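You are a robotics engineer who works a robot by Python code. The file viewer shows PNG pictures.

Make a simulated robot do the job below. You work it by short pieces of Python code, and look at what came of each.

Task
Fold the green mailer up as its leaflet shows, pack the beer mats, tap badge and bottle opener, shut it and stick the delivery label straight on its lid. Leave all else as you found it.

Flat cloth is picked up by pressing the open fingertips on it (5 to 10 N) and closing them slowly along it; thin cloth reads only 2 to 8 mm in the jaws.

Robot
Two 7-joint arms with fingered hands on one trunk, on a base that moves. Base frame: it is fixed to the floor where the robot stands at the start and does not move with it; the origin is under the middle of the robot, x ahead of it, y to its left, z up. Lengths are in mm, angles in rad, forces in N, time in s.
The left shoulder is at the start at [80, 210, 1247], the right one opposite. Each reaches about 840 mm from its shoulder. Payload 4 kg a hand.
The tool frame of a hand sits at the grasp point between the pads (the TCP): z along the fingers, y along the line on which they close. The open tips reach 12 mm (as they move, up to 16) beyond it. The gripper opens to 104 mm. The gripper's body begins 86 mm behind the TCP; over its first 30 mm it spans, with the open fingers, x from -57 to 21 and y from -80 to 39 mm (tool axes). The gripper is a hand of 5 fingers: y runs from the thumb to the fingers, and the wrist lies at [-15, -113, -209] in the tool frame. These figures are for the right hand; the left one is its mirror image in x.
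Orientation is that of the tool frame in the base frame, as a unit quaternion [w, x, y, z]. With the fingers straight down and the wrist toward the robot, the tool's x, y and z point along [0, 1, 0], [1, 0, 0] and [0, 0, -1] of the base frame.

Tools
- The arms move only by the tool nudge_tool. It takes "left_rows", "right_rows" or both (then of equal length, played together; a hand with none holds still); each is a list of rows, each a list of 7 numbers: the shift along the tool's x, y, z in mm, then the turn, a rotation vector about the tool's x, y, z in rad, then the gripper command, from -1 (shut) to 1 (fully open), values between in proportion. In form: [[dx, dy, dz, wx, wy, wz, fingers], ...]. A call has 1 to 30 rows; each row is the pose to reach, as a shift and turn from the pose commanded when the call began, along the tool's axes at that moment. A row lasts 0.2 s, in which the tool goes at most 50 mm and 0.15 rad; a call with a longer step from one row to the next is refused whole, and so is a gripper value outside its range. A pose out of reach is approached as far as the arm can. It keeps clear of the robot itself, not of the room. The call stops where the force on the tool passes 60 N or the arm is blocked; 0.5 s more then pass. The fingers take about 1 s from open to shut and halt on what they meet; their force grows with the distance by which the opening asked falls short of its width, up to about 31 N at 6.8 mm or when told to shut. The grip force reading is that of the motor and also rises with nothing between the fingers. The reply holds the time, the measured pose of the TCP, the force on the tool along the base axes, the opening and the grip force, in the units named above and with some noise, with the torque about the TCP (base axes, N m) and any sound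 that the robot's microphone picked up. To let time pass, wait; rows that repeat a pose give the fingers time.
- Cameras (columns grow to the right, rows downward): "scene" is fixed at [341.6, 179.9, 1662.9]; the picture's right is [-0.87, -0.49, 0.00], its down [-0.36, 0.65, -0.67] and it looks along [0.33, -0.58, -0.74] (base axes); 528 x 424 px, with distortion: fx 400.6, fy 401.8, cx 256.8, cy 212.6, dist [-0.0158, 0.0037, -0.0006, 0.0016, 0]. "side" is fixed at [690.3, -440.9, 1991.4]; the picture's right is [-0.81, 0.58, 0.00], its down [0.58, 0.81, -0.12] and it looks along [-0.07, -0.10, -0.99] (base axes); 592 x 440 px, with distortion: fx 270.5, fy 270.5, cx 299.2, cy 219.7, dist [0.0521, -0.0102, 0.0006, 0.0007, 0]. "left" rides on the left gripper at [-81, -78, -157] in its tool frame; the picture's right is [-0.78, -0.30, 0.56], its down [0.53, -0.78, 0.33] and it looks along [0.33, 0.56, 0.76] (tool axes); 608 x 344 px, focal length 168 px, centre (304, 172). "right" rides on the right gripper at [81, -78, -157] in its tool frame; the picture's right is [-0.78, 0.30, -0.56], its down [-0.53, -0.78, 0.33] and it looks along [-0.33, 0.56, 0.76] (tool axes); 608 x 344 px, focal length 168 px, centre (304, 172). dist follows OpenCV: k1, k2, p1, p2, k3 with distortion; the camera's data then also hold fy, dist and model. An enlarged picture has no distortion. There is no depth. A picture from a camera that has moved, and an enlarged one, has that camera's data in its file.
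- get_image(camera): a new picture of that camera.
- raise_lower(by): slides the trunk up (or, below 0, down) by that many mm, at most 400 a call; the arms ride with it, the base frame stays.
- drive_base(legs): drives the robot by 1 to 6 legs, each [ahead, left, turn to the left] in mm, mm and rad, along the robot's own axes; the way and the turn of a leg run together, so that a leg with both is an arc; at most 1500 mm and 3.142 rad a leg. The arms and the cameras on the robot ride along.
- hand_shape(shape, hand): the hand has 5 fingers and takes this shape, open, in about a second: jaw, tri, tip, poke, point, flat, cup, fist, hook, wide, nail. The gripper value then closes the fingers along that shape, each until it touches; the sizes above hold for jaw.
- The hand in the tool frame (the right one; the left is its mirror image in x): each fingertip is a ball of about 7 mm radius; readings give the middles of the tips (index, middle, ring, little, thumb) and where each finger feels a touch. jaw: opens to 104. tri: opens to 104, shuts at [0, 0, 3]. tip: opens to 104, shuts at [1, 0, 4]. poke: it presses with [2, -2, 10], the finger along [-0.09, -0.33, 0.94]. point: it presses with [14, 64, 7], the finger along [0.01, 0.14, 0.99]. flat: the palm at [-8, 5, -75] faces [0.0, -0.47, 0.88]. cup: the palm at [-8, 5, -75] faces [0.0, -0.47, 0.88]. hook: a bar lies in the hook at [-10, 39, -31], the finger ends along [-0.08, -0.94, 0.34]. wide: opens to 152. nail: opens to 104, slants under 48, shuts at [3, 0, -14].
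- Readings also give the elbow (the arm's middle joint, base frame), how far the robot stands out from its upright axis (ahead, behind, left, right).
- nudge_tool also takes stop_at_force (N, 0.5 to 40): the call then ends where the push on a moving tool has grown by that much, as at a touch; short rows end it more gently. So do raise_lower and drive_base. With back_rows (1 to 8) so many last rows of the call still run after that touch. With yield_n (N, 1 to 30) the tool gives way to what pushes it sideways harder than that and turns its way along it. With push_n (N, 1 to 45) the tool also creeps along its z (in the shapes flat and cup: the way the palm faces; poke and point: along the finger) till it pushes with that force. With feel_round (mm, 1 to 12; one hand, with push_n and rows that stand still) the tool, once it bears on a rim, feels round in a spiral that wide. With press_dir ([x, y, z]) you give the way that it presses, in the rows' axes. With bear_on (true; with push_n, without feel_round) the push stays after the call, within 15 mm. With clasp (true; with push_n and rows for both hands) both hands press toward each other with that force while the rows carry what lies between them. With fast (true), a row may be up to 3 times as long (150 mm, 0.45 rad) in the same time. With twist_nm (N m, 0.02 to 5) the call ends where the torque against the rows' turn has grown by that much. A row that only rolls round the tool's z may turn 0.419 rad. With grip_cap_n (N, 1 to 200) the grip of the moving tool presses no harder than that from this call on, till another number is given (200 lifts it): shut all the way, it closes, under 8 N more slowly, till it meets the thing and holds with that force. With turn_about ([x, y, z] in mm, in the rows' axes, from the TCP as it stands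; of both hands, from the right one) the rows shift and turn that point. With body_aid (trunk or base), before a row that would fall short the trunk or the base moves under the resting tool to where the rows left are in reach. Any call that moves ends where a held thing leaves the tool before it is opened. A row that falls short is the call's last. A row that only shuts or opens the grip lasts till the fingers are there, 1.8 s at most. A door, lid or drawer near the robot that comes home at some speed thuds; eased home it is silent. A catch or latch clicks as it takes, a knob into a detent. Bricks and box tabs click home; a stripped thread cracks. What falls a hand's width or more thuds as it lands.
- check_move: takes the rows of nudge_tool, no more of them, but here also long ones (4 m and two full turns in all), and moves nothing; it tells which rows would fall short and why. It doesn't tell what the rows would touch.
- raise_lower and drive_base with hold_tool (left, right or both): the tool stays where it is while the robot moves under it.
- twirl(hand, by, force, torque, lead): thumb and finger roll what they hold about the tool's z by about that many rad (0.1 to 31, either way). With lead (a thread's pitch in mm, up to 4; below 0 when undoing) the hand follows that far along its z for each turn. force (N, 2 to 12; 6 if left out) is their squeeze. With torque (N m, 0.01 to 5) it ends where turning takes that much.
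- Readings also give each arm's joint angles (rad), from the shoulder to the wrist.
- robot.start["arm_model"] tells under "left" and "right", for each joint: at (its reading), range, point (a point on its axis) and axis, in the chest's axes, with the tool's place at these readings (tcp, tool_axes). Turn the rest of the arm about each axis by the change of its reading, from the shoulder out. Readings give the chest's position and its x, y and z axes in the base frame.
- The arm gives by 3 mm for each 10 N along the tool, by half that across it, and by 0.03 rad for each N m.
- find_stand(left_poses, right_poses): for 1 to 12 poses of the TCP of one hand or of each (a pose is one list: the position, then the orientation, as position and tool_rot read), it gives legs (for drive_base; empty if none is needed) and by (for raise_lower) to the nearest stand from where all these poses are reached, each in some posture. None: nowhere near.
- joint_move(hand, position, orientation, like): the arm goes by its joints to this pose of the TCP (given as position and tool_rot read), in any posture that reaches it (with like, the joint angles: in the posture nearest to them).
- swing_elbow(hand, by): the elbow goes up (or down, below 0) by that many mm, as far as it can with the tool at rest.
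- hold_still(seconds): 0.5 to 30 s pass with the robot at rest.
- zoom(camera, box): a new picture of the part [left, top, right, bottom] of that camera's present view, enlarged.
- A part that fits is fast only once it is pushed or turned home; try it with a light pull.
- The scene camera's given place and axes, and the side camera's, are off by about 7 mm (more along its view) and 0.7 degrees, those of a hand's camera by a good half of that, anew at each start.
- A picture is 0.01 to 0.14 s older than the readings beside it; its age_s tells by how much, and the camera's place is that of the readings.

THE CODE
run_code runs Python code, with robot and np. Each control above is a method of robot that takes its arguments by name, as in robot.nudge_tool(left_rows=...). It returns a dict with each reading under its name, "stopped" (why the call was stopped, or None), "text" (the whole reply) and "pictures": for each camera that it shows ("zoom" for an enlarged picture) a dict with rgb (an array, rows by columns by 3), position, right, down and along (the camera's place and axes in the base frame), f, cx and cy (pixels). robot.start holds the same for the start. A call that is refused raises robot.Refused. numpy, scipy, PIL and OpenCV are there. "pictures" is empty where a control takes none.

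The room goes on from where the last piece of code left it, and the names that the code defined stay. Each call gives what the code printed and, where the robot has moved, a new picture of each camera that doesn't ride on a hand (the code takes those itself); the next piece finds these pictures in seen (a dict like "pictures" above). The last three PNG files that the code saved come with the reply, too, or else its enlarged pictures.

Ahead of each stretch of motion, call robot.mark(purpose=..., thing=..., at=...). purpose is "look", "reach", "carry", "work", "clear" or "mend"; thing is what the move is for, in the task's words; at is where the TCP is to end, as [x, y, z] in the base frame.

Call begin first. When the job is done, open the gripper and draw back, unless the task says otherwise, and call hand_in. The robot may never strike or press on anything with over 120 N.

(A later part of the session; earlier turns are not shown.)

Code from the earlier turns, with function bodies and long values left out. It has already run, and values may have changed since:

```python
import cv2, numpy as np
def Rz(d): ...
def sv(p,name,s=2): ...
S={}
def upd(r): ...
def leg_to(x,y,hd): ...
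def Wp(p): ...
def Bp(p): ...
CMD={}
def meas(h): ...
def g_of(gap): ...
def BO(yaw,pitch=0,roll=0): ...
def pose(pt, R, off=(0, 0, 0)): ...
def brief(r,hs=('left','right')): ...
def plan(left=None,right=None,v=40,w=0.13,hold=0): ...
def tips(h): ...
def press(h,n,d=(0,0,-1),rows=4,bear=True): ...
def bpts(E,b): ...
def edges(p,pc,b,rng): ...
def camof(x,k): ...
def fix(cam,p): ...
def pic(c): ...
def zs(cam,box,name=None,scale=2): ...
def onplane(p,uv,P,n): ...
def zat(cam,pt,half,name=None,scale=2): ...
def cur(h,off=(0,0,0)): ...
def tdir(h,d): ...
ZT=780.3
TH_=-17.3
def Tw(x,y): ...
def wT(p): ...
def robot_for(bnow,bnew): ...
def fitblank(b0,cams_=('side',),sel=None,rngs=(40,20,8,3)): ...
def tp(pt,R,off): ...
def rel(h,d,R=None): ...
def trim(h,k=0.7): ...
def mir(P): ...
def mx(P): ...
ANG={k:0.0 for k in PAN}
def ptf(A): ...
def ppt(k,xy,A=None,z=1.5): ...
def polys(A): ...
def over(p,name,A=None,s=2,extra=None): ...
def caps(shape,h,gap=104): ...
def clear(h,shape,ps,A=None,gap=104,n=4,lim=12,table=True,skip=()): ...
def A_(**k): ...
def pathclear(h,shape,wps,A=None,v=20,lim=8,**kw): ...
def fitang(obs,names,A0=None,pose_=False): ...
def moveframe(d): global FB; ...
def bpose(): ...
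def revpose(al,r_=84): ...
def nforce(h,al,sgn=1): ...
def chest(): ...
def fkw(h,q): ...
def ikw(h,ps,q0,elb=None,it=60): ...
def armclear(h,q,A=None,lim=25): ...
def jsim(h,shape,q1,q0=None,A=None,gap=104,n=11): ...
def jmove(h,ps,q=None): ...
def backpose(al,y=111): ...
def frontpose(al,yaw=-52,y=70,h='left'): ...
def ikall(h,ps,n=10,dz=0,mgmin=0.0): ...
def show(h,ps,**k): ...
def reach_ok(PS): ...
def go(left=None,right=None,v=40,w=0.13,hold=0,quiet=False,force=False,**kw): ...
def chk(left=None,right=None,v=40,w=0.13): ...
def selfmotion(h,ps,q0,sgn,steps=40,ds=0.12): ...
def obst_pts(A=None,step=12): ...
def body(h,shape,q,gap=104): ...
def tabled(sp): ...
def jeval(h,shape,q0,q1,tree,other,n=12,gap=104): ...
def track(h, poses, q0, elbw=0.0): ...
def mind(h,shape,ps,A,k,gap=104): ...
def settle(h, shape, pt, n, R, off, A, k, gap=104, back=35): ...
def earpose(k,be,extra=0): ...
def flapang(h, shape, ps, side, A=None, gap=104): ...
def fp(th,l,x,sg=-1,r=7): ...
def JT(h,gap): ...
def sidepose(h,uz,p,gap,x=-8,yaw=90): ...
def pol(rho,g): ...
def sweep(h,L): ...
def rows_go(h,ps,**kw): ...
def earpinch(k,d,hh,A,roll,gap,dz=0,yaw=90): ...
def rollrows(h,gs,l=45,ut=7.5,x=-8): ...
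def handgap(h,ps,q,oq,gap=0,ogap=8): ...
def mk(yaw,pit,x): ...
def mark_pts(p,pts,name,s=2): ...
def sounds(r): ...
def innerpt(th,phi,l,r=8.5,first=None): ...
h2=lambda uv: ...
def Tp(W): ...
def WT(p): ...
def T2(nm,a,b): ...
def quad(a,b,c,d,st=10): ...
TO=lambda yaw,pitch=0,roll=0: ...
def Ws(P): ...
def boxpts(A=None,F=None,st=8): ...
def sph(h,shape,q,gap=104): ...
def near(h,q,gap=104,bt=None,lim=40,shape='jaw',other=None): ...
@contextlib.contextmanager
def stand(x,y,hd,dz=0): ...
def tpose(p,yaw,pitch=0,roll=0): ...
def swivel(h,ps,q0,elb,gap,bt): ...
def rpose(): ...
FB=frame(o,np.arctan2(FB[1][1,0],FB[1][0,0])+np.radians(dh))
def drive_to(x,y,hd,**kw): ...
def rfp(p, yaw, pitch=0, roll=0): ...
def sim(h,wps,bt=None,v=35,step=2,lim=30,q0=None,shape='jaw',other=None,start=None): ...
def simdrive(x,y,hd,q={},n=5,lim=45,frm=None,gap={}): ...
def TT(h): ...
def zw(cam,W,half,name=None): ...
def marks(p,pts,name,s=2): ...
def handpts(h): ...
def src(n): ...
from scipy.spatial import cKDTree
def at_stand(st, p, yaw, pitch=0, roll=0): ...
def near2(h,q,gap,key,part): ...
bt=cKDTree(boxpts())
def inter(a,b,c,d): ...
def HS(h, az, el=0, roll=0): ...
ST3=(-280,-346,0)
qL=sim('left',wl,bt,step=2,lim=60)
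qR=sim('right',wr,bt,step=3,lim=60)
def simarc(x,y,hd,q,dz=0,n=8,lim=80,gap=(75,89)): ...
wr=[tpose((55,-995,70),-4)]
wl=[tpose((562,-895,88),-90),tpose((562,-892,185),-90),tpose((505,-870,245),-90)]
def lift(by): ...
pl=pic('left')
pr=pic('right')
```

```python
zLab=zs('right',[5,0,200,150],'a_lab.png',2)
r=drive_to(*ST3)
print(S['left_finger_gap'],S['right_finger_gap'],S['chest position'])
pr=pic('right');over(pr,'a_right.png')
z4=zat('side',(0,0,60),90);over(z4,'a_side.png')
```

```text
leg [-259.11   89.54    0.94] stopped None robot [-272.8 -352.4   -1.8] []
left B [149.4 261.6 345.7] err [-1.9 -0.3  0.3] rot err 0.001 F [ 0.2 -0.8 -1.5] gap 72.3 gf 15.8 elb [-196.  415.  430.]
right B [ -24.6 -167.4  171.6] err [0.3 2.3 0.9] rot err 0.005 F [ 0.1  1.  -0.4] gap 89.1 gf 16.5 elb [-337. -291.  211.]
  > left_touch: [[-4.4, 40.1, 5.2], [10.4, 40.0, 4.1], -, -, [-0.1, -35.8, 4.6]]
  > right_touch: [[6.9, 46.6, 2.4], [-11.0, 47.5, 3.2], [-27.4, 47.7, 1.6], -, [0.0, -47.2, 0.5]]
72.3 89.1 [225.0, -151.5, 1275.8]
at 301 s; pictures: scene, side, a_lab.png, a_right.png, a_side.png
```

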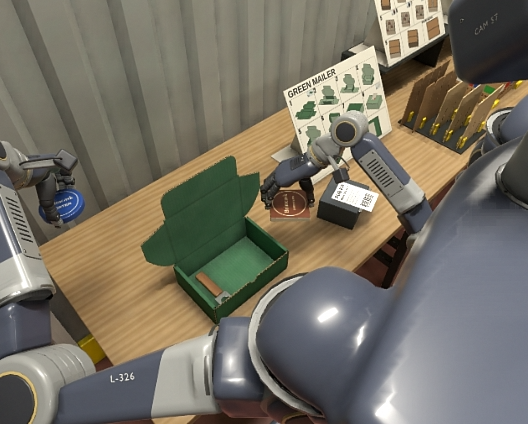

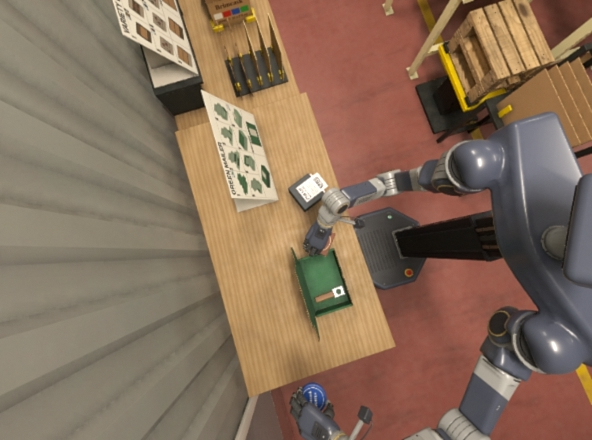

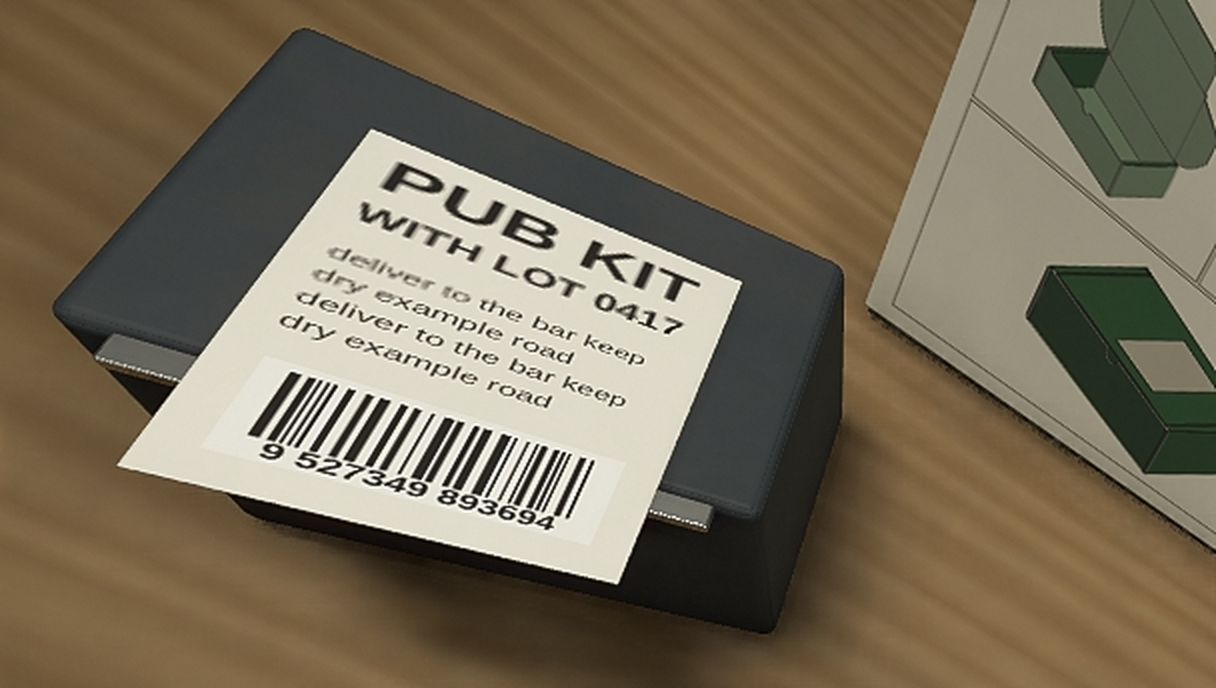

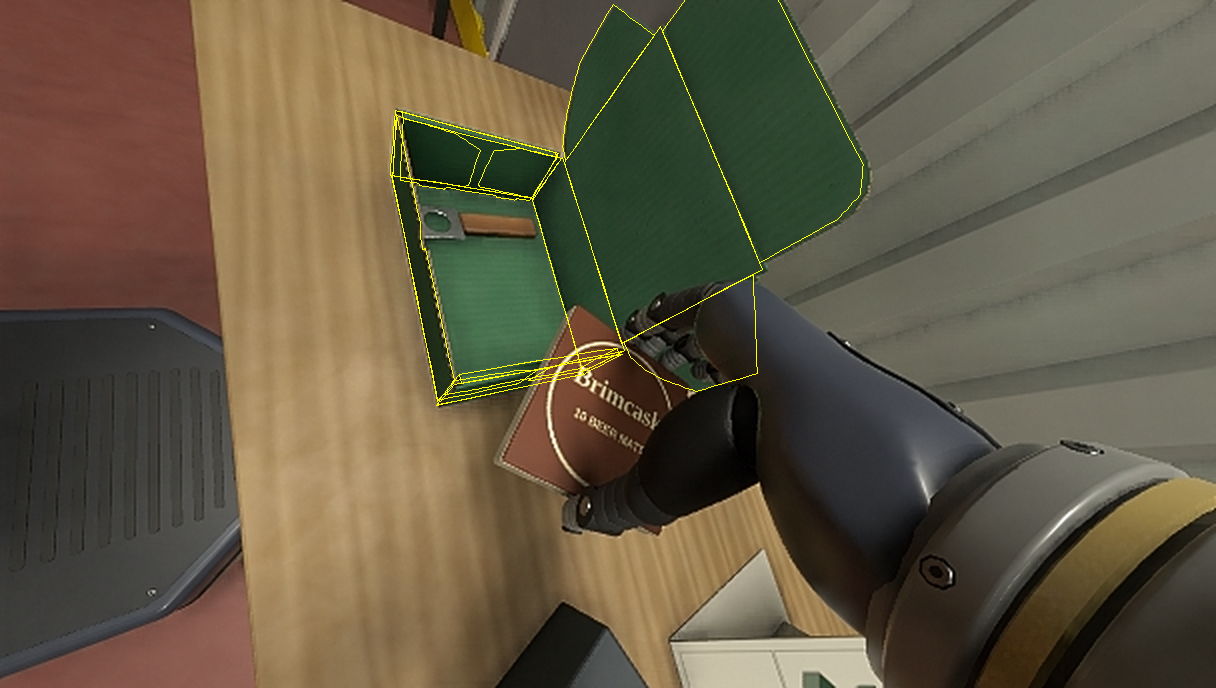

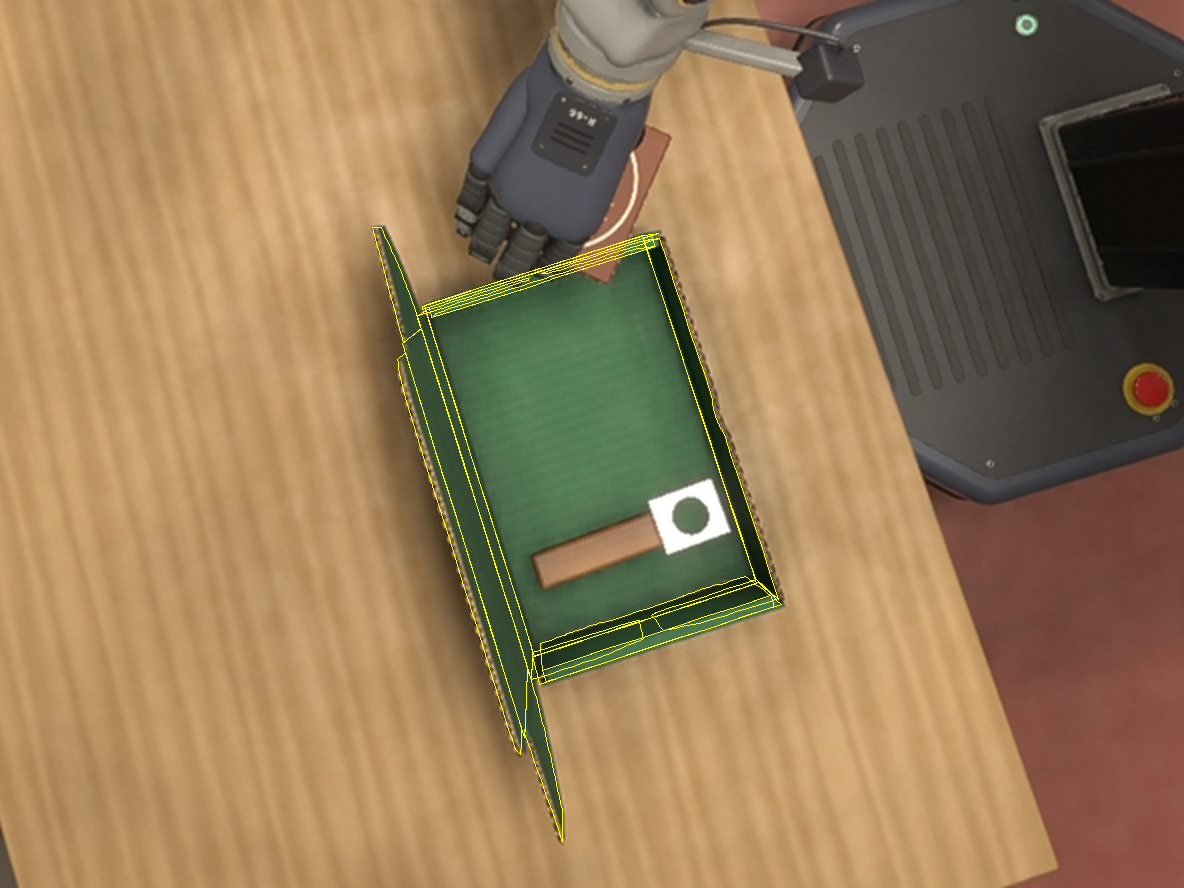

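```python
trim('left',0.9);trim('right',0.9)
robot.mark(purpose='carry',thing='beer mats',at=[float(x) for x in Wp((0,-28,17))])
wr=[pose((-8,-70,135),BO(80)),pose((0,-28,105),BO(90)),pose((0,-28,45),BO(90))]
wl=[pose((10,240,280),BO(-65)),pose((-5,190,150),BO(-85))]
qR=sim('right',wr+[pose((0,-28,17),BO(90))],bt,step=1,lim=45)
qL=sim('left',wl,bt,step=2,lim=60)
print(clear('right','jaw',pose((0,-28,17),BO(90)),gap=100,lim=30))
r=go(left=wl,right=wr,v=35)
pr=pic('right');over(pr,'a_right.png')
```

```text
[ 181. -493.  164.] e0 m0.43 elb [-124. -637.  214.] box:40(lit1)
  [ 185. -472.  156.] e0 m0.45 elb [-111. -641.  219.] box:38(lit1)
  [ 189. -451.  148.] e0 m0.47 elb [ -97. -643.  224.] box:37(lit1)
  [ 192. -430.  140.] e0 m0.49 elb [ -80. -643.  231.] box:37(lit1)
  [ 197. -407.  129.] e0 m0.52 elb [ -63. -639.  238.] box:36(lit1)
  [ 202. -381.  110.] e0 m0.57 elb [ -45. -631.  246.] box:33(palm)
  [ 203. -374.   82.] e0 m0.63 elb [ -46. -626.  244.] box:31(palm)
  [ 203. -374.   49.] e0 m0.70 elb [ -51. -622.  240.] box:29(palm) table:38(mid2)
  [ 203. -374.   17.] e0 m0.77 elb [ -54. -618.  238.] box:5(mid2) table:6(mid2)
  [326. -90. 332.] e0 m0.58 elb [ -3.  82. 410.] 
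  [267. -99. 304.] e0 m0.52 elb [-39.  94. 380.] 
  [ 214. -109.  272.] e0 m0.48 elb [-71.  97. 354.] 
  [ 207. -133.  211.] e0 m0.52 elb [-74.  82. 329.] box:43(lit2)
  [ 200. -156.  150.] e0 m0.57 elb [-71.  65. 310.] box:39(lit1)
base:3(mid2) table:6(mid2) iR:17(th2) eFR:21(th2)
left B [ -2.2 190.6 147.9] err [ 2.8  0.6 -2.1] rot err 0.003 F [ 0.   0.  -0.4] gap 72.3 gf 15.5 elb [-279.  400.  301.]
right B [  1.1 -29.7  46. ] err [ 1.1 -1.7  1. ] rot err 0.005 F [0.5 0.3 0.2] gap 89.8 gf 16.3 elb [-256. -276.  238.]
  > left_touch: [[-5.0, 39.6, 4.4], [9.8, 40.0, 4.1], -, -, [1.3, -37.6, 3.4]]
  > right_touch: [[5.7, 47.1, 2.3], [-11.6, 46.8, 4.2], [-27.9, 46.1, -0.5], -, [-0.2, -46.5, 0.4]]
  > left joints allow a turn about the tool's z of: [2.094, -2.618]
  > right joints allow a turn about the tool's z of: [4.014, -1.396]
at 303 s; pictures: scene, side, a_right.png
```

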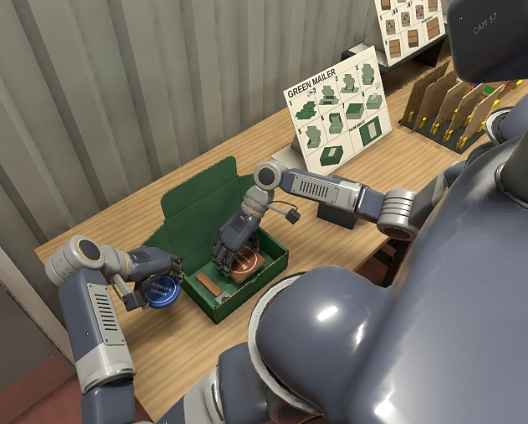

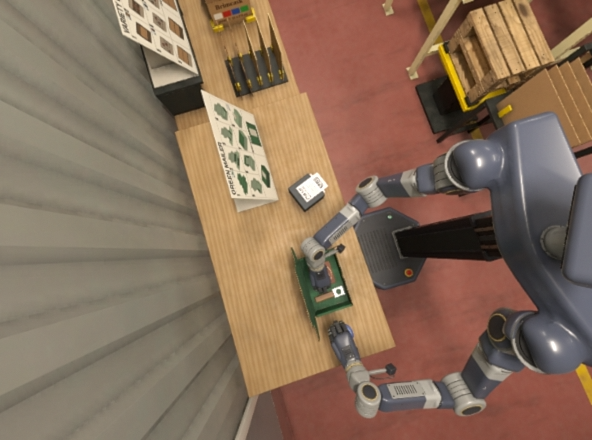

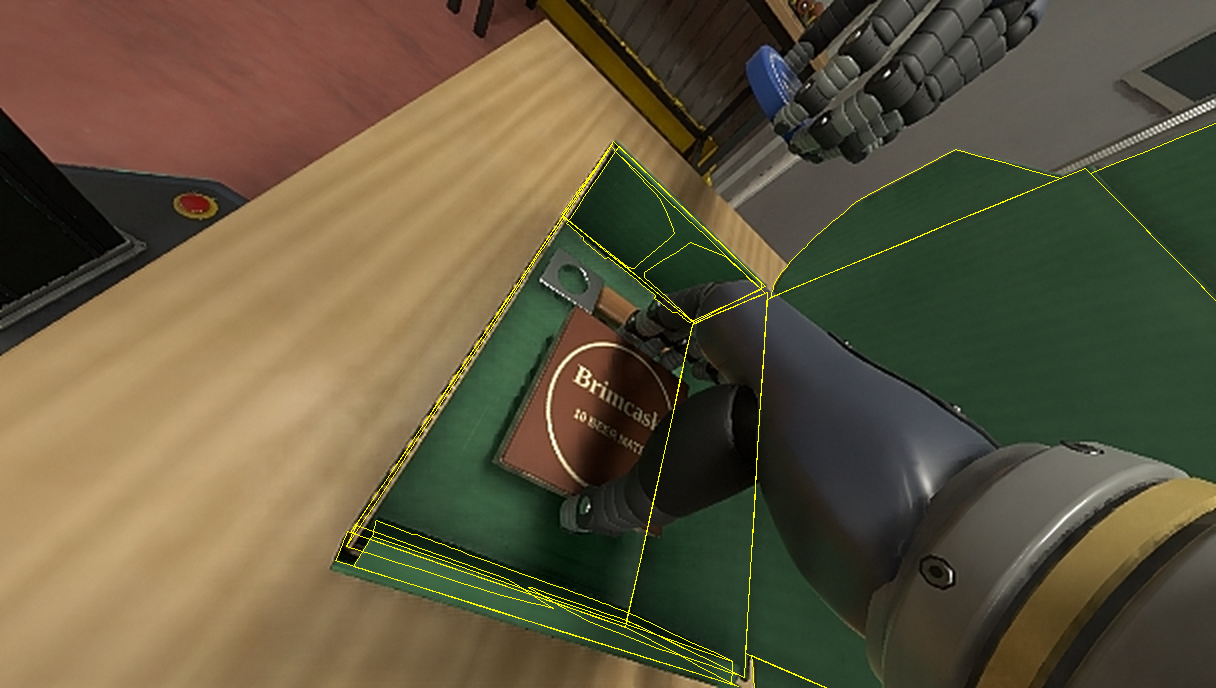

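```python
r=go(right=[pose((0,-28,14),BO(90))],v=25,stop_at_force=3)
if meas('right')[0][2]-ZT<21:
    robot.mark(purpose='clear',thing='beer mats',at=[float(x) for x in Wp((0,-28,60))])
    r=go(right=[(CMD['right'][0],CMD['right'][1],g_of(102))],grip_cap_n=200)
pr=pic('right');over(pr,'a_right.png')
```

```text
right B [ -0.9 -29.3  16.4] err [-0.9 -1.3  2.4] rot err 0.005 F [-0.  -0.3  0.2] gap 90.6 gf 16.2 elb [-259. -268.  236.]
  > left_touch: [[-4.0, 39.8, 5.0], [10.2, 40.2, 4.1], -, -, [0.2, -37.0, 3.5]]
  > right_touch: [[5.9, 47.6, 2.1], [-10.6, 47.2, 5.1], [-28.3, 47.1, 0.7], -, [-1.3, -46.7, -0.9]]
  > right joints allow a turn about the tool's z of: [3.665, -1.047]
  > stopped in row 2 (right hand): the force on the tool changed by as much as was asked; the commanded pose now lies on the row's line, as far along as the tool got
STOPPED stopped in row 2 (right hand): the force on the tool changed by as much as was asked; the commanded pose now lies on the row's line, as far along as the tool got
right B [ -0.9 -29.4  16.4] err [ 0.  -0.1  0. ] rot err 0.005 F [ 0.6 -1.  -1. ] gap 94.0 gf 0.0 elb [-259. -270.  235.]
  > left_mean force: [-0.03, -0.03, -0.58]
  > left_touch: [[-4.7, 40.5, 4.8], [10.3, 39.6, 5.0], -, -, [-0.6, -37.0, 4.5]]
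  > right_mean force: [-0.01, 0.08, 0.1]
  > right joints allow a turn about the tool's z of: [3.665, -1.047]
at 310 s; pictures: scene, side, a_right.png
```

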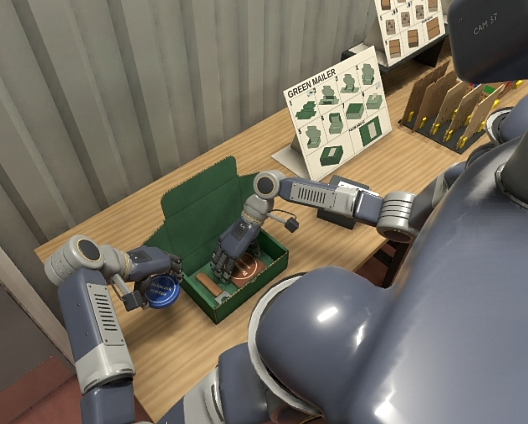

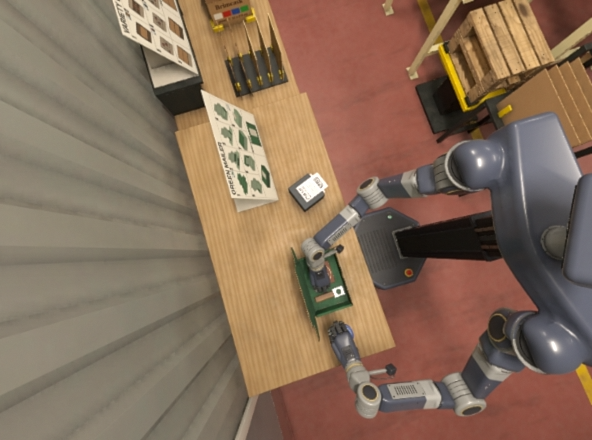

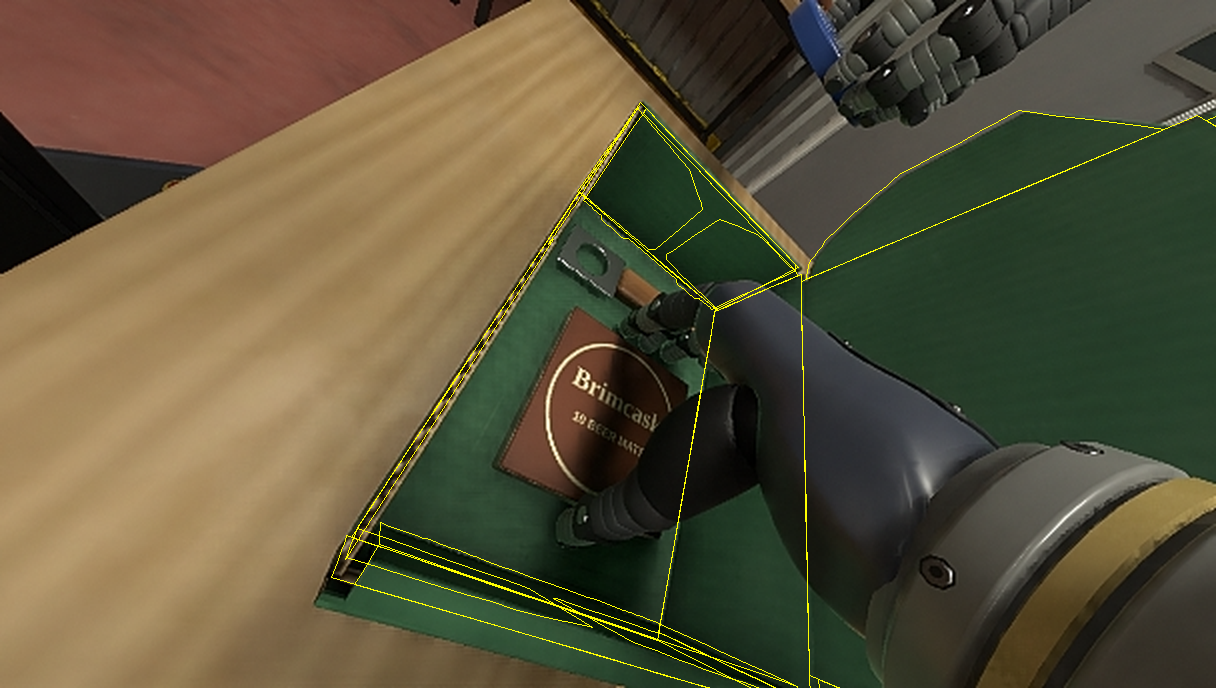

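```python
print(S['right_fingertips'])
def tipoff(h,gap): return np.array([-11 if h=='right' else 11,gap/2+7,4.])
def sweep(h,th,u=68,w=53,off=7,gap=40,A=None,el=10):
    s=-1 if h=='right' else 1;k='wR' if h=='right' else 'wL'
    A={**(A or ANG),k:th}
    P=ppt(k,(152+u,s*(107.5+w)),A,z=-off)
    az=np.interp(th,[0,55,135],[92,90,60])*(-s)
    return pose(P,HS(h,az,el),tipoff(h,gap))+(g_of(gap),)
s0=sweep('right',0,off=18)
wr=[pose((-1,-29,105),BO(90))+(1,),pose((-10,-130,160),BO(90,20))+(g_of(70),),(s0[0]+FB[1]@[-25,-65,10],HS('right',92,18),g_of(40)),(s0[0]+FB[1]@[0,-40,0],s0[1]),s0]
qR=sim('right',wr,bt,step=2,lim=60)
print(qR.round(2))
wl=[pose((-5,150,150),BO(-80)),pose((0,20,125),BO(-65)),pose((1,-26,90),BO(-60)),pose((1,-26,45),BO(-60))]
qL=sim('left',wl+[pose((1,-26,29),BO(-60))],bt,step=2,lim=60)
q=qR
for th in [0,20,45,70,90,110,125,138]:
    ps=sweep('right',th);q=track('right',[ps],q)[0][0]
    print(th,Bp(ps[0]).round(0),clear('right','jaw',ps,A_(wR=th),gap=40,lim=25),'|',near('right',q,40,None,60,other=sph('left','jaw',qL,72)[0]),'| L:',clear('left','jaw',pose((1,-26,29),BO(-60)),A_(wR=th),gap=72,lim=25,table=False),q.round(1))
```

```text
[[5.9, 58.2, 2.3], [-10.9, 56.9, 4.1], [-28.6, 59.6, -0.9], [-43.0, 56.4, -18.3], [-0.3, -58.7, 2.6]]
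  [ 202. -375.   51.] e0 m0.68 elb [ -54. -619.  238.] box:16(th2) table:40(mid2)
  [ 201. -387.  112.] e0 m0.54 elb [ -51. -630.  243.] box:25(th2)
  [ 195. -447.  144.] e0 m0.40 elb [ -77. -651.  235.] box:42(palm)
  [ 197. -483.  160.] e0 m0.34 elb [ -83. -665.  237.] box:38(lit0)
  [ 206. -498.  161.] e0 m0.37 elb [ -85. -670.  239.] box:18(lit1)
  [ 215. -512.  162.] e0 m0.41 elb [ -89. -672.  238.] box:3(lit1)
  [ 224. -527.  162.] e0 m0.45 elb [ -94. -673.  236.] box:9(lit2)
  [ 234. -541.  163.] e0 m0.50 elb [-102. -671.  232.] box:16(ring2)
  [ 243. -555.  164.] e0 m0.57 elb [-112. -667.  227.] box:24(idx2)
  [ 252. -570.  164.] e0 m0.63 elb [-123. -662.  222.] box:37(idx2)
  [ 280. -544.  155.] e0 m0.72 elb [-106. -654.  225.] box:20(idx2) label:50(wrist) printer:53(wrist)
  [ 281. -510.  155.] e0 m0.79 elb [-114. -641.  218.] box:12(idx2) label:50(wrist) printer:53(wrist)
[ 0.63  0.45 -0.46  0.95  1.7  -1.21 -0.27]
  [ 200. -188.  150.] e0 m0.60 elb [-69.  49. 294.] box:37(lit1)
  [ 201. -252.  139.] e0 m0.73 elb [-58.  26. 281.] box:30(lit0)
  [ 203. -316.  127.] e0 m0.85 elb [-41.  -3. 271.] box:24(lit0)
  [ 204. -369.   92.] e0 m0.97 elb [-31. -36. 259.] box:18(lit0)
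  [ 204. -372.   29.] e0 m1.13 elb [-45. -47. 246.] box:14(lit0) table:18(mid2)
0 [  68. -163.  155.] wR:-1(idx2) | label:50(wrist) printer:54(wrist) | L: B:10(lit1) lid:10(lit0) base:15(mid2) [ 0.7  0.4 -0.5  1.   1.7 -1.2 -0.3]
20 [  49. -163.  157.] wR:-2(idx2) | label:52(wrist) printer:55(wrist) | L: B:10(lit1) lid:10(lit0) base:15(mid2) [ 0.7  0.3 -0.5  1.1  1.6 -1.2 -0.2]
45 [  28. -153.  158.] wR:-2(idx2) | label:53(wrist) printer:56(wrist) | L: B:10(lit1) lid:10(lit0) base:15(mid2) [ 0.8  0.2 -0.5  1.2  1.6 -1.3 -0.2]
70 [  12. -133.  159.] wR:-2(idx2) | printer:58(wrist) | L: B:10(lit1) lid:10(lit0) base:15(mid2) [ 0.8  0.1 -0.5  1.4  1.5 -1.2 -0.2]
90 [   6. -112.  159.] wR:-2(idx2) | other:52(th2) | L: B:10(lit1) lid:10(lit0) base:15(mid2) [ 0.8 -0.1 -0.5  1.5  1.4 -1.  -0.2]
110 [  7. -90. 159.] wR:-2(idx2) | other:36(th2) | L: B:10(lit1) lid:10(lit0) base:15(mid2) [ 0.7 -0.2 -0.5  1.6  1.4 -0.8 -0.2]
125 [ 13. -74. 159.] wR:-1(idx2) | other:23(th2) | L: B:10(lit1) lid:10(lit0) base:15(mid2) wR:23(palm) [ 0.7 -0.3 -0.6  1.6  1.4 -0.6 -0.2]
138 [ 20. -62. 159.] wR:-1(idx2) | other:14(th2) | L: B:10(lit1) lid:10(lit0) base:15(mid2) wR:20(palm) [ 0.7 -0.3 -0.7  1.6  1.4 -0.5 -0.2]
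at 310 s; pictures: none, as the robot has not moved
```

```python
def sim2(left=None,right=None,v=40,w=0.13,step=2,lim=40,A=None,q0=None,tree=None):
    PS=plan(left,right,v,w);t=tree or (bt if A is None else cKDTree(boxpts(A)));Q={};G={}
    n=len(next(iter(PS.values())))
    for h in CMD:
        q=(q0 or {}).get(h,S[h+'_joint angles'])
        if h in PS: tr=track(h,PS[h],q);Q[h]=tr;G[h]=[(x[2]+1)*52 for x in PS[h]]
        else: Q[h]=[(np.array(q),0,9,None)]*n;G[h]=[S[h+'_finger_gap']]*n
    for i in range(n):
        if i%step and i<n-1: continue
        s=''
        for h in PS:
            o='left' if h=='right' else 'right'
            s+=f"{h[0].upper()}{Bp(PS[h][i][0]).round(0)} e{Q[h][i][1]:.0f} m{Q[h][i][2]:.2f} "+near(h,Q[h][i][0],G[h][i],t,lim,other=sph(o,'jaw',Q[o][i][0],G[o][i])[0])+' | '
        print(i,s)
    return {h:Q[h][-1][0] for h in CMD}
s0=sweep('right',0,off=16,gap=32)
wr=[pose((-1,-29,105),BO(90))+(1,),pose((-15,-140,160),BO(90,15))+(g_of(70),),(Wp((10,-232,168)),HS('right',92,35),g_of(32)),(s0[0]+FB[1]@[-4,-55,3],HS('right',92,14)),s0]
wl=[pose((-6,150,150),BO(-80)),pose((-4,20,125),BO(-67)),pose((-2,-26,90),BO(-62)),pose((-2,-26,45),BO(-62))]
Q=sim2(wl,wr,v=40)
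```

```text
0 L[ -5. 178. 150.] e0 m0.56 box:39(lit1) | R[ -1. -29.  55.] e0 m0.67 box:16(th2) | 
2 L[ -6. 154. 150.] e0 m0.61 box:38(lit1) | R[ -4. -54. 117.] e0 m0.51 box:27(th2) | 
4 L[ -6. 131. 146.] e0 m0.66 box:36(lit1) | R[ -13. -123.  151.] e0 m0.35  | 
6 L[ -5. 107. 142.] e0 m0.71 box:34(lit0) | R[ -12. -150.  161.] e0 m0.34  | 
8 L[ -5.  84. 137.] e0 m0.76 box:32(lit0) | R[  -8. -164.  162.] e0 m0.38 box:29(lit1) | 
10 L[ -5.  60. 133.] e0 m0.80 box:30(lit0) | R[  -5. -178.  163.] e0 m0.42 box:27(lit1) | 
12 L[ -4.  37. 128.] e0 m0.84 box:28(lit0) | R[  -1. -192.  165.] e0 m0.47  | 
14 L[ -4.  14. 121.] e0 m0.88 box:27(lit0) | R[   3. -206.  166.] e0 m0.51  | 
16 L[ -3.  -5. 106.] e0 m0.93 box:24(lit0) | R[   7. -220.  167.] e0 m0.56  | 
18 L[ -2. -24.  92.] e0 m0.98 box:22(lit0) | R[  18. -230.  167.] e0 m0.61  | 
20 L[ -2. -26.  69.] e0 m1.04 box:20(lit0) | R[  63. -221.  160.] e0 m0.68 box:36(idx2) | 
22 L[ -2. -26.  45.] e0 m1.09 box:18(lit0) table:34(mid2) | R[  81. -163.  155.] e0 m0.79 box:10(idx2) |
at 310 s; pictures: none, as the robot has not moved
```

```python
r=go(right=[pose((-1,-29,50),BO(90))+(1,)],v=25,quiet=True)
robot.mark(purpose='carry',thing='tap badge (right hand goes to the lid wing)',at=[float(x) for x in Wp((-2,-26,29))])
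r=go(left=wl,right=wr,v=40)
pr=pic('right');over(pr,'a_right.png');pl=pic('left');over(pl,'a_left.png')
print(tips('right').round(0))
```

```text
left B [ -0.7 -23.   44. ] err [ 1.3  3.  -1. ] rot err 0.005 F [ 0.7 -0.1 -0.3] gap 71.7 gf 15.4 elb [-249.  303.  252.]
right B [  80.7 -165.6  156.3] err [ 0.1 -2.3  1.5] rot err 0.006 F [0.5 0.3 0.1] gap 32.3 gf 0.1 elb [-309. -282.  215.]
  > left_touch: [[-5.2, 39.3, 5.1], [10.2, 41.4, 4.7], -, -, [0.3, -37.2, 3.5]]
  > left joints allow a turn about the tool's z of: [1.92, -3.316]
  > right joints allow a turn about the tool's z of: [2.269, -0.698]
[[ 103. -160.  162.]
 [ 105. -163.  144.]
 [ 105. -169.  130.]
 [ 109. -184.  117.]
 [  56. -163.  156.]]
at 318 s; pictures: scene, side, a_right.png, a_left.png
```

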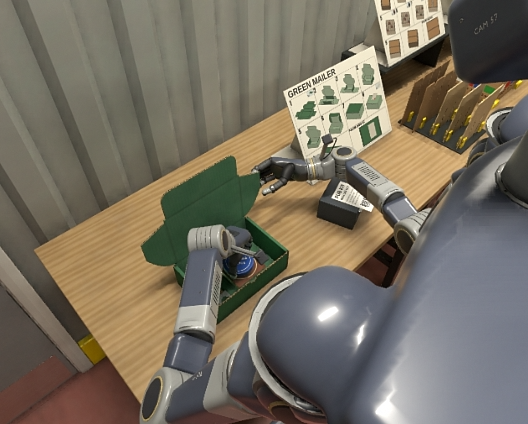

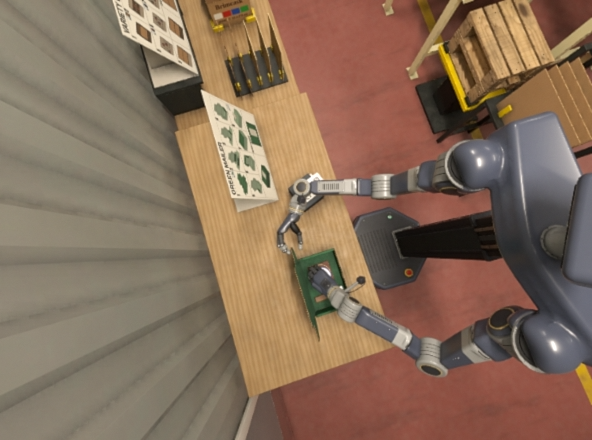

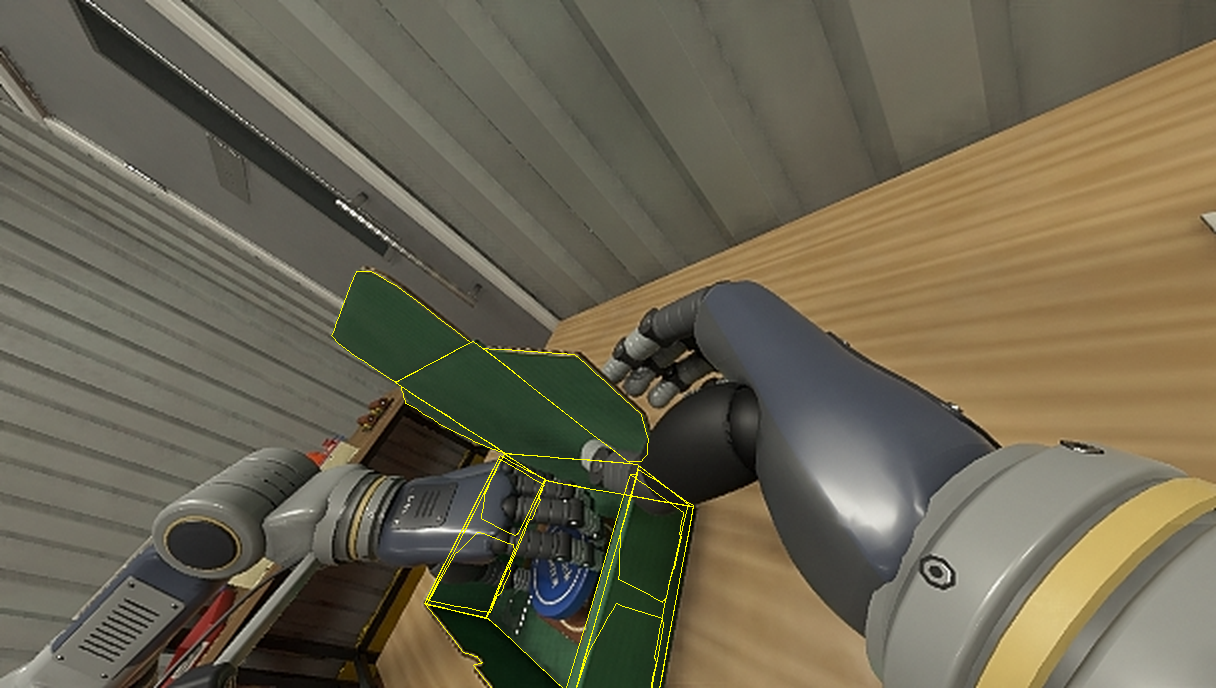

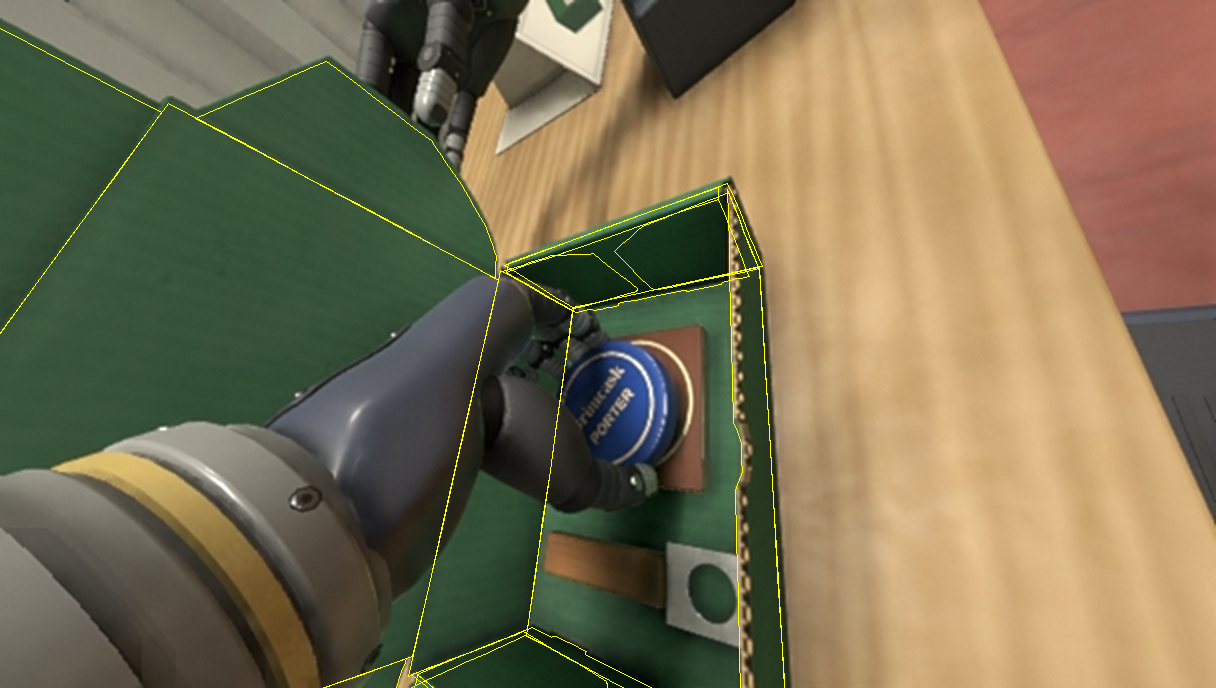

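```python
trim('left',0.9);trim('right',0.9)
r=go(left=[pose((-1,-27,25),BO(-62))],v=25,stop_at_force=4)
r=press('left',16,rows=5)
print(tips('left').round(1))
```

```text
left B [ -1.  -28.1  29. ] err [-0.  -1.1  4. ] rot err 0.005 F [-1.1  0.3 -0.2] gap 72.5 gf 15.9 elb [-252.  298.  247.]
  > left_touch: [[-4.0, 39.6, 5.3], [9.6, 39.6, 3.6], [24.4, 33.8, 0.5], -, [1.4, -38.2, 4.4]]
  > left joints allow a turn about the tool's z of: [1.745, -3.142]
  > stopped in row 1 (left hand): the force on the tool changed by as much as was asked; the commanded pose now lies on the row's line, as far along as the tool got
STOPPED stopped in row 1 (left hand): the force on the tool changed by as much as was asked; the commanded pose now lies on the row's line, as far along as the tool got
left B [ -1.1 -28.5  28.4] err [-0.1 -0.4 -0.6] rot err 0.006 F [-2.8  1.7 16.2] gap 72.6 gf 16.2 elb [-249.  300.  252.]
  > left_mean force: [-0.47, 1.13, 11.98]
  > left_still pressing with: 16
  > left_touch: [[-5.2, 40.1, 5.7], [8.8, 40.7, 5.7], [23.3, 34.1, 1.0], -, [-0.2, -41.2, 6.3]]
  > right_mean force: [-0.2, -0.13, -0.33]
  > left joints allow a turn about the tool's z of: [1.571, -2.967]
[[ 13.9 -69.1  25. ]
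 [ 29.3 -62.8  25.6]
 [ 40.3 -49.9  28.1]
 [ 55.2 -44.5  38.3]
 [-20.9   9.3  25.4]]
at 321 s; pictures: scene, side
```

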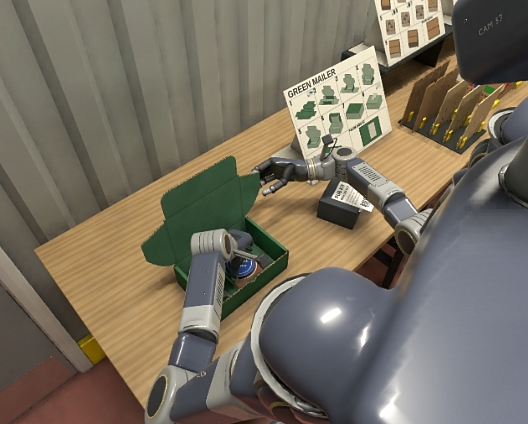

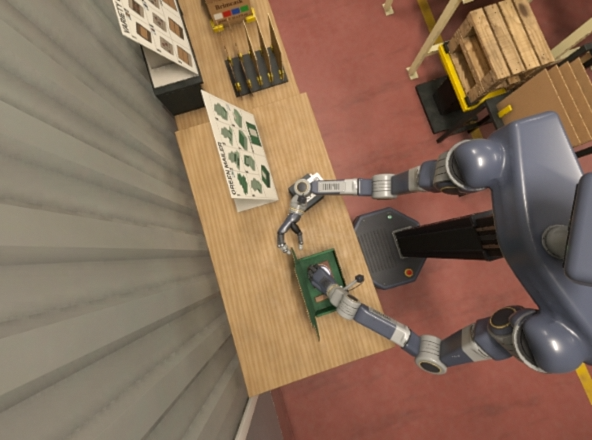

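```python
robot.mark(purpose='work',thing='right lid wing',at=[float(x) for x in sweep('right',136,gap=32)[0]])
r=go(right=[sweep('right',th,gap=32) for th in (0,15,30,45,60)],v=12)
pr=pic('right');over(pr,'a_right.png',A_(wR=60));pl=pic('left');over(pl,'a_left.png',A_(wR=60))
z4=zat('side',(40,-60,120),60);over(z4,'a_side.png',A_(wR=60))
print(tips('right').round(0))
```

```text
right B [  20.3 -144.   155.7] err [-1.1 -1.3 -2.9] rot err 0.010 F [ 1.7 -3.7 -0.8] gap 33.4 gf 0.0 elb [-384. -241.  195.]
  > left_still pressing with: 16
  > left_touch: [[-4.7, 41.3, 6.0], [8.8, 41.0, 6.1], [23.9, 32.8, 1.4], -, [-1.7, -41.4, 5.8]]
  > right_touch: [[5.5, 18.1, 7.2], [-13.9, 22.6, 11.6], -, -, -]
  > right joints allow a turn about the tool's z of: [2.618, -1.396]
[[  43. -140.  161.]
 [  45. -143.  144.]
 [  43. -150.  129.]
 [  47. -164.  117.]
 [  -4. -140.  155.]]
at 322 s; pictures: scene, side, a_right.png, a_left.png, a_side.png
```

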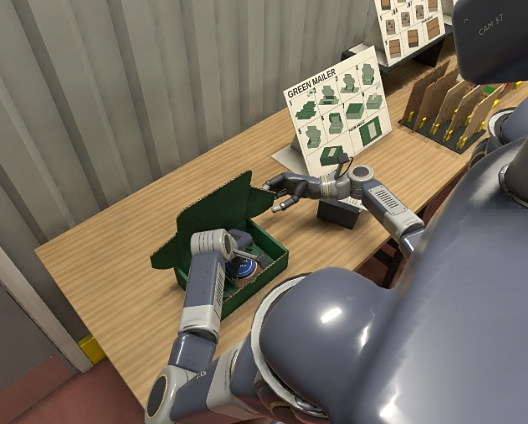

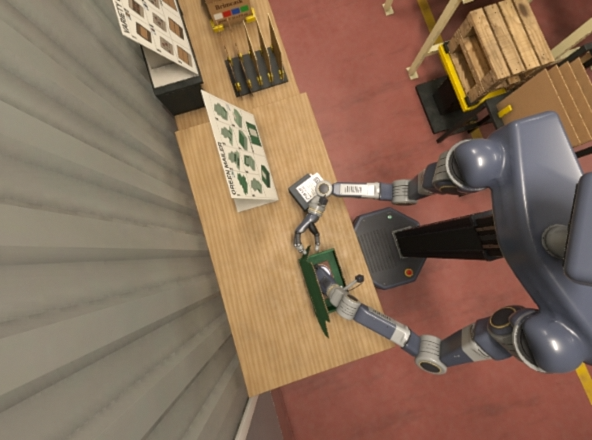

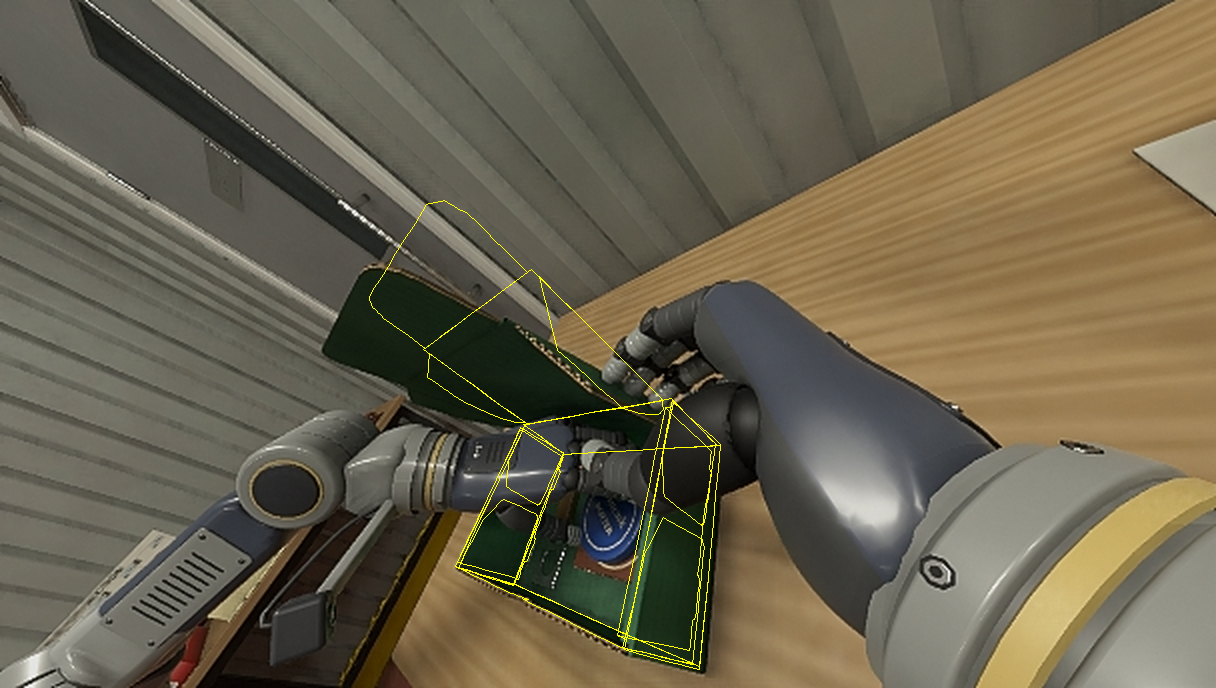

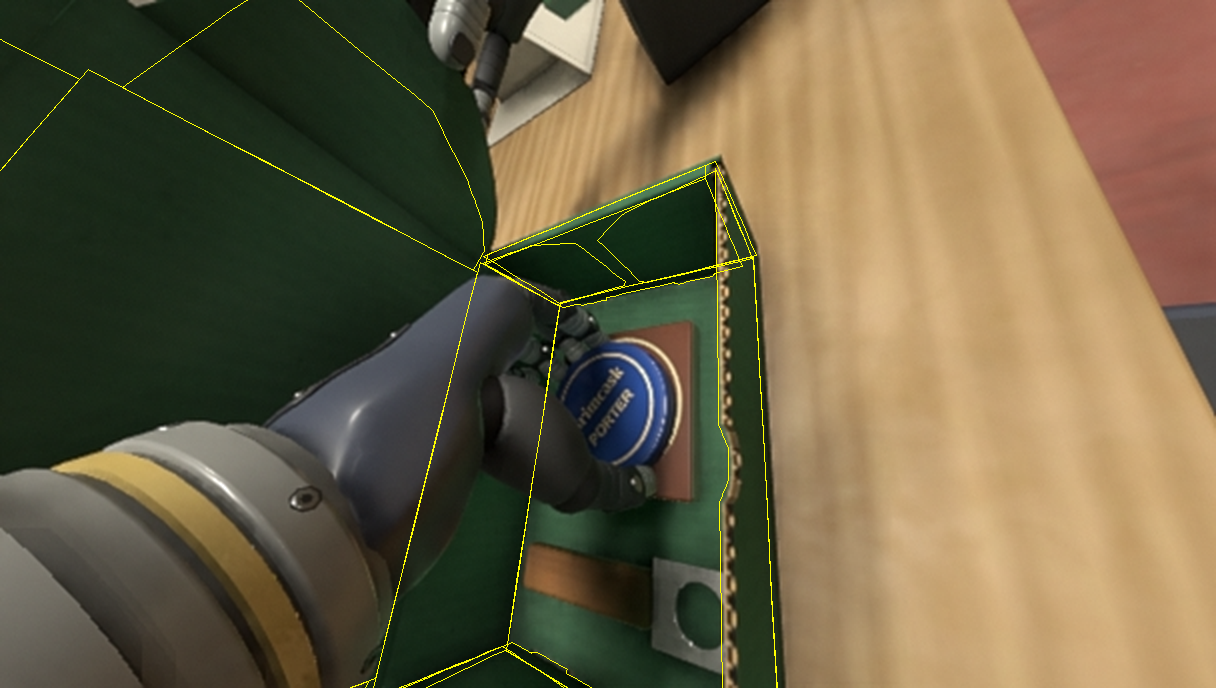

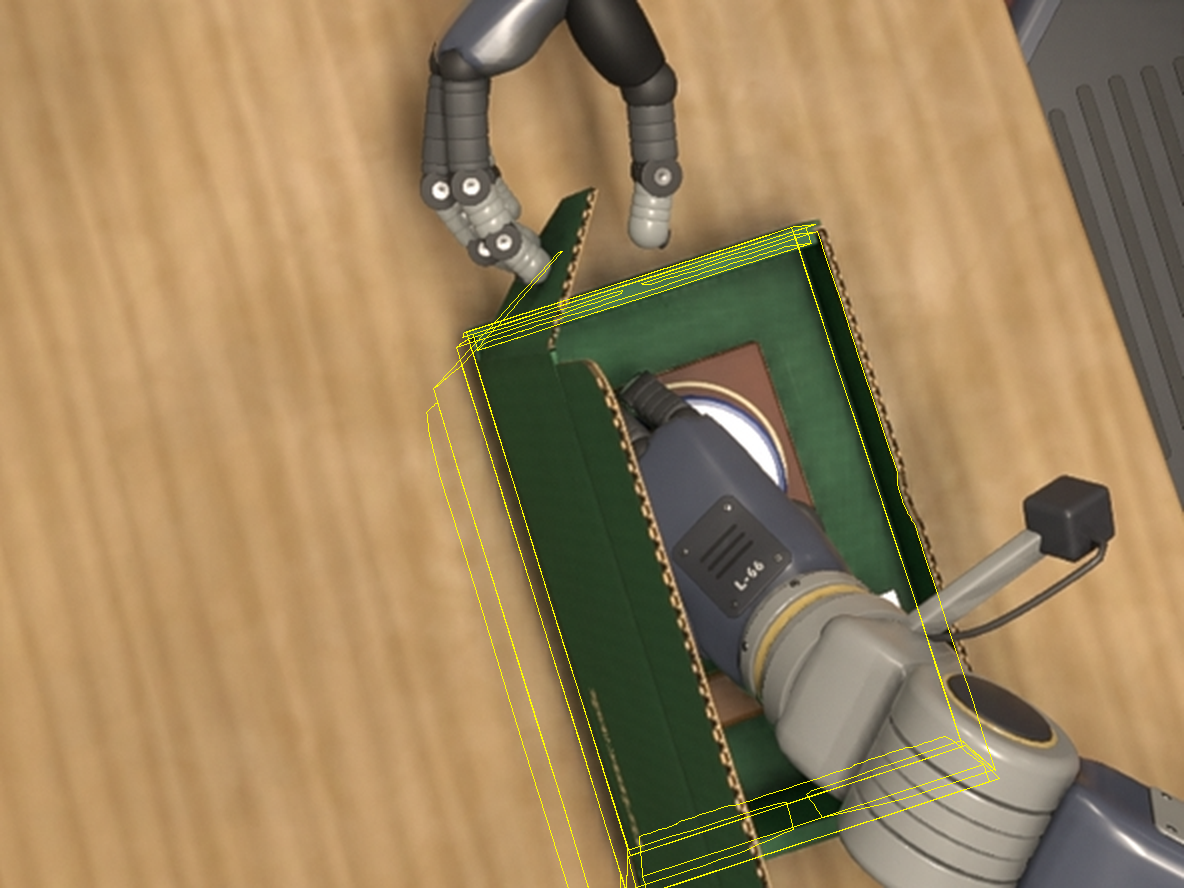

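```python
zsn=zs('scene',[140,150,310,300],'a_box.png',2)
zr=zs('right',[230,130,380,240],'a_right.png',2)
obs=[(z4,'wR',(272,-173),(597,188)),(z4,'lid',(302,-107.5),(553,350)),(z4,'wR',(218,-173),(562,200)),(pr,'lid',(302,-107.5),(503,320)),(z4,'base',(76.8,-118.5),(478,351))][:4]
A1,d=fitang(obs,['lid','wR'],A_(wR=30,lid=15,B=89))
over(z4,'a_side.png',A1);over(zsn,'a_box.png',A1);over(zr,'a_right.png',A1)
print(FB[1].T@S['right_force'],FB[1].T@S['left_force'],S['left_torque'])
print(clear('left','jaw',meas('left'),A1,gap=72,lim=30),'|',clear('right','jaw',meas('right'),A1,gap=32,lim=30))
```

```text
{'lid': np.float64(13.4), 'wR': np.float64(39.4)} [] res mm [-0.8  1.3 -0.   0.1 -0.1  1.6  0.   1.8]
[ 1.7  -3.66 -0.8 ] [-2.54  1.71 15.9 ] [0.15, 0.05, -0.08]
lid:7(lit0) B:10(lit1) base:14(mid2) table:17(mid2) | wR:-1(mid2) lid:29(idx2)
at 322 s; pictures: a_side.png, a_box.png, a_right.png
```

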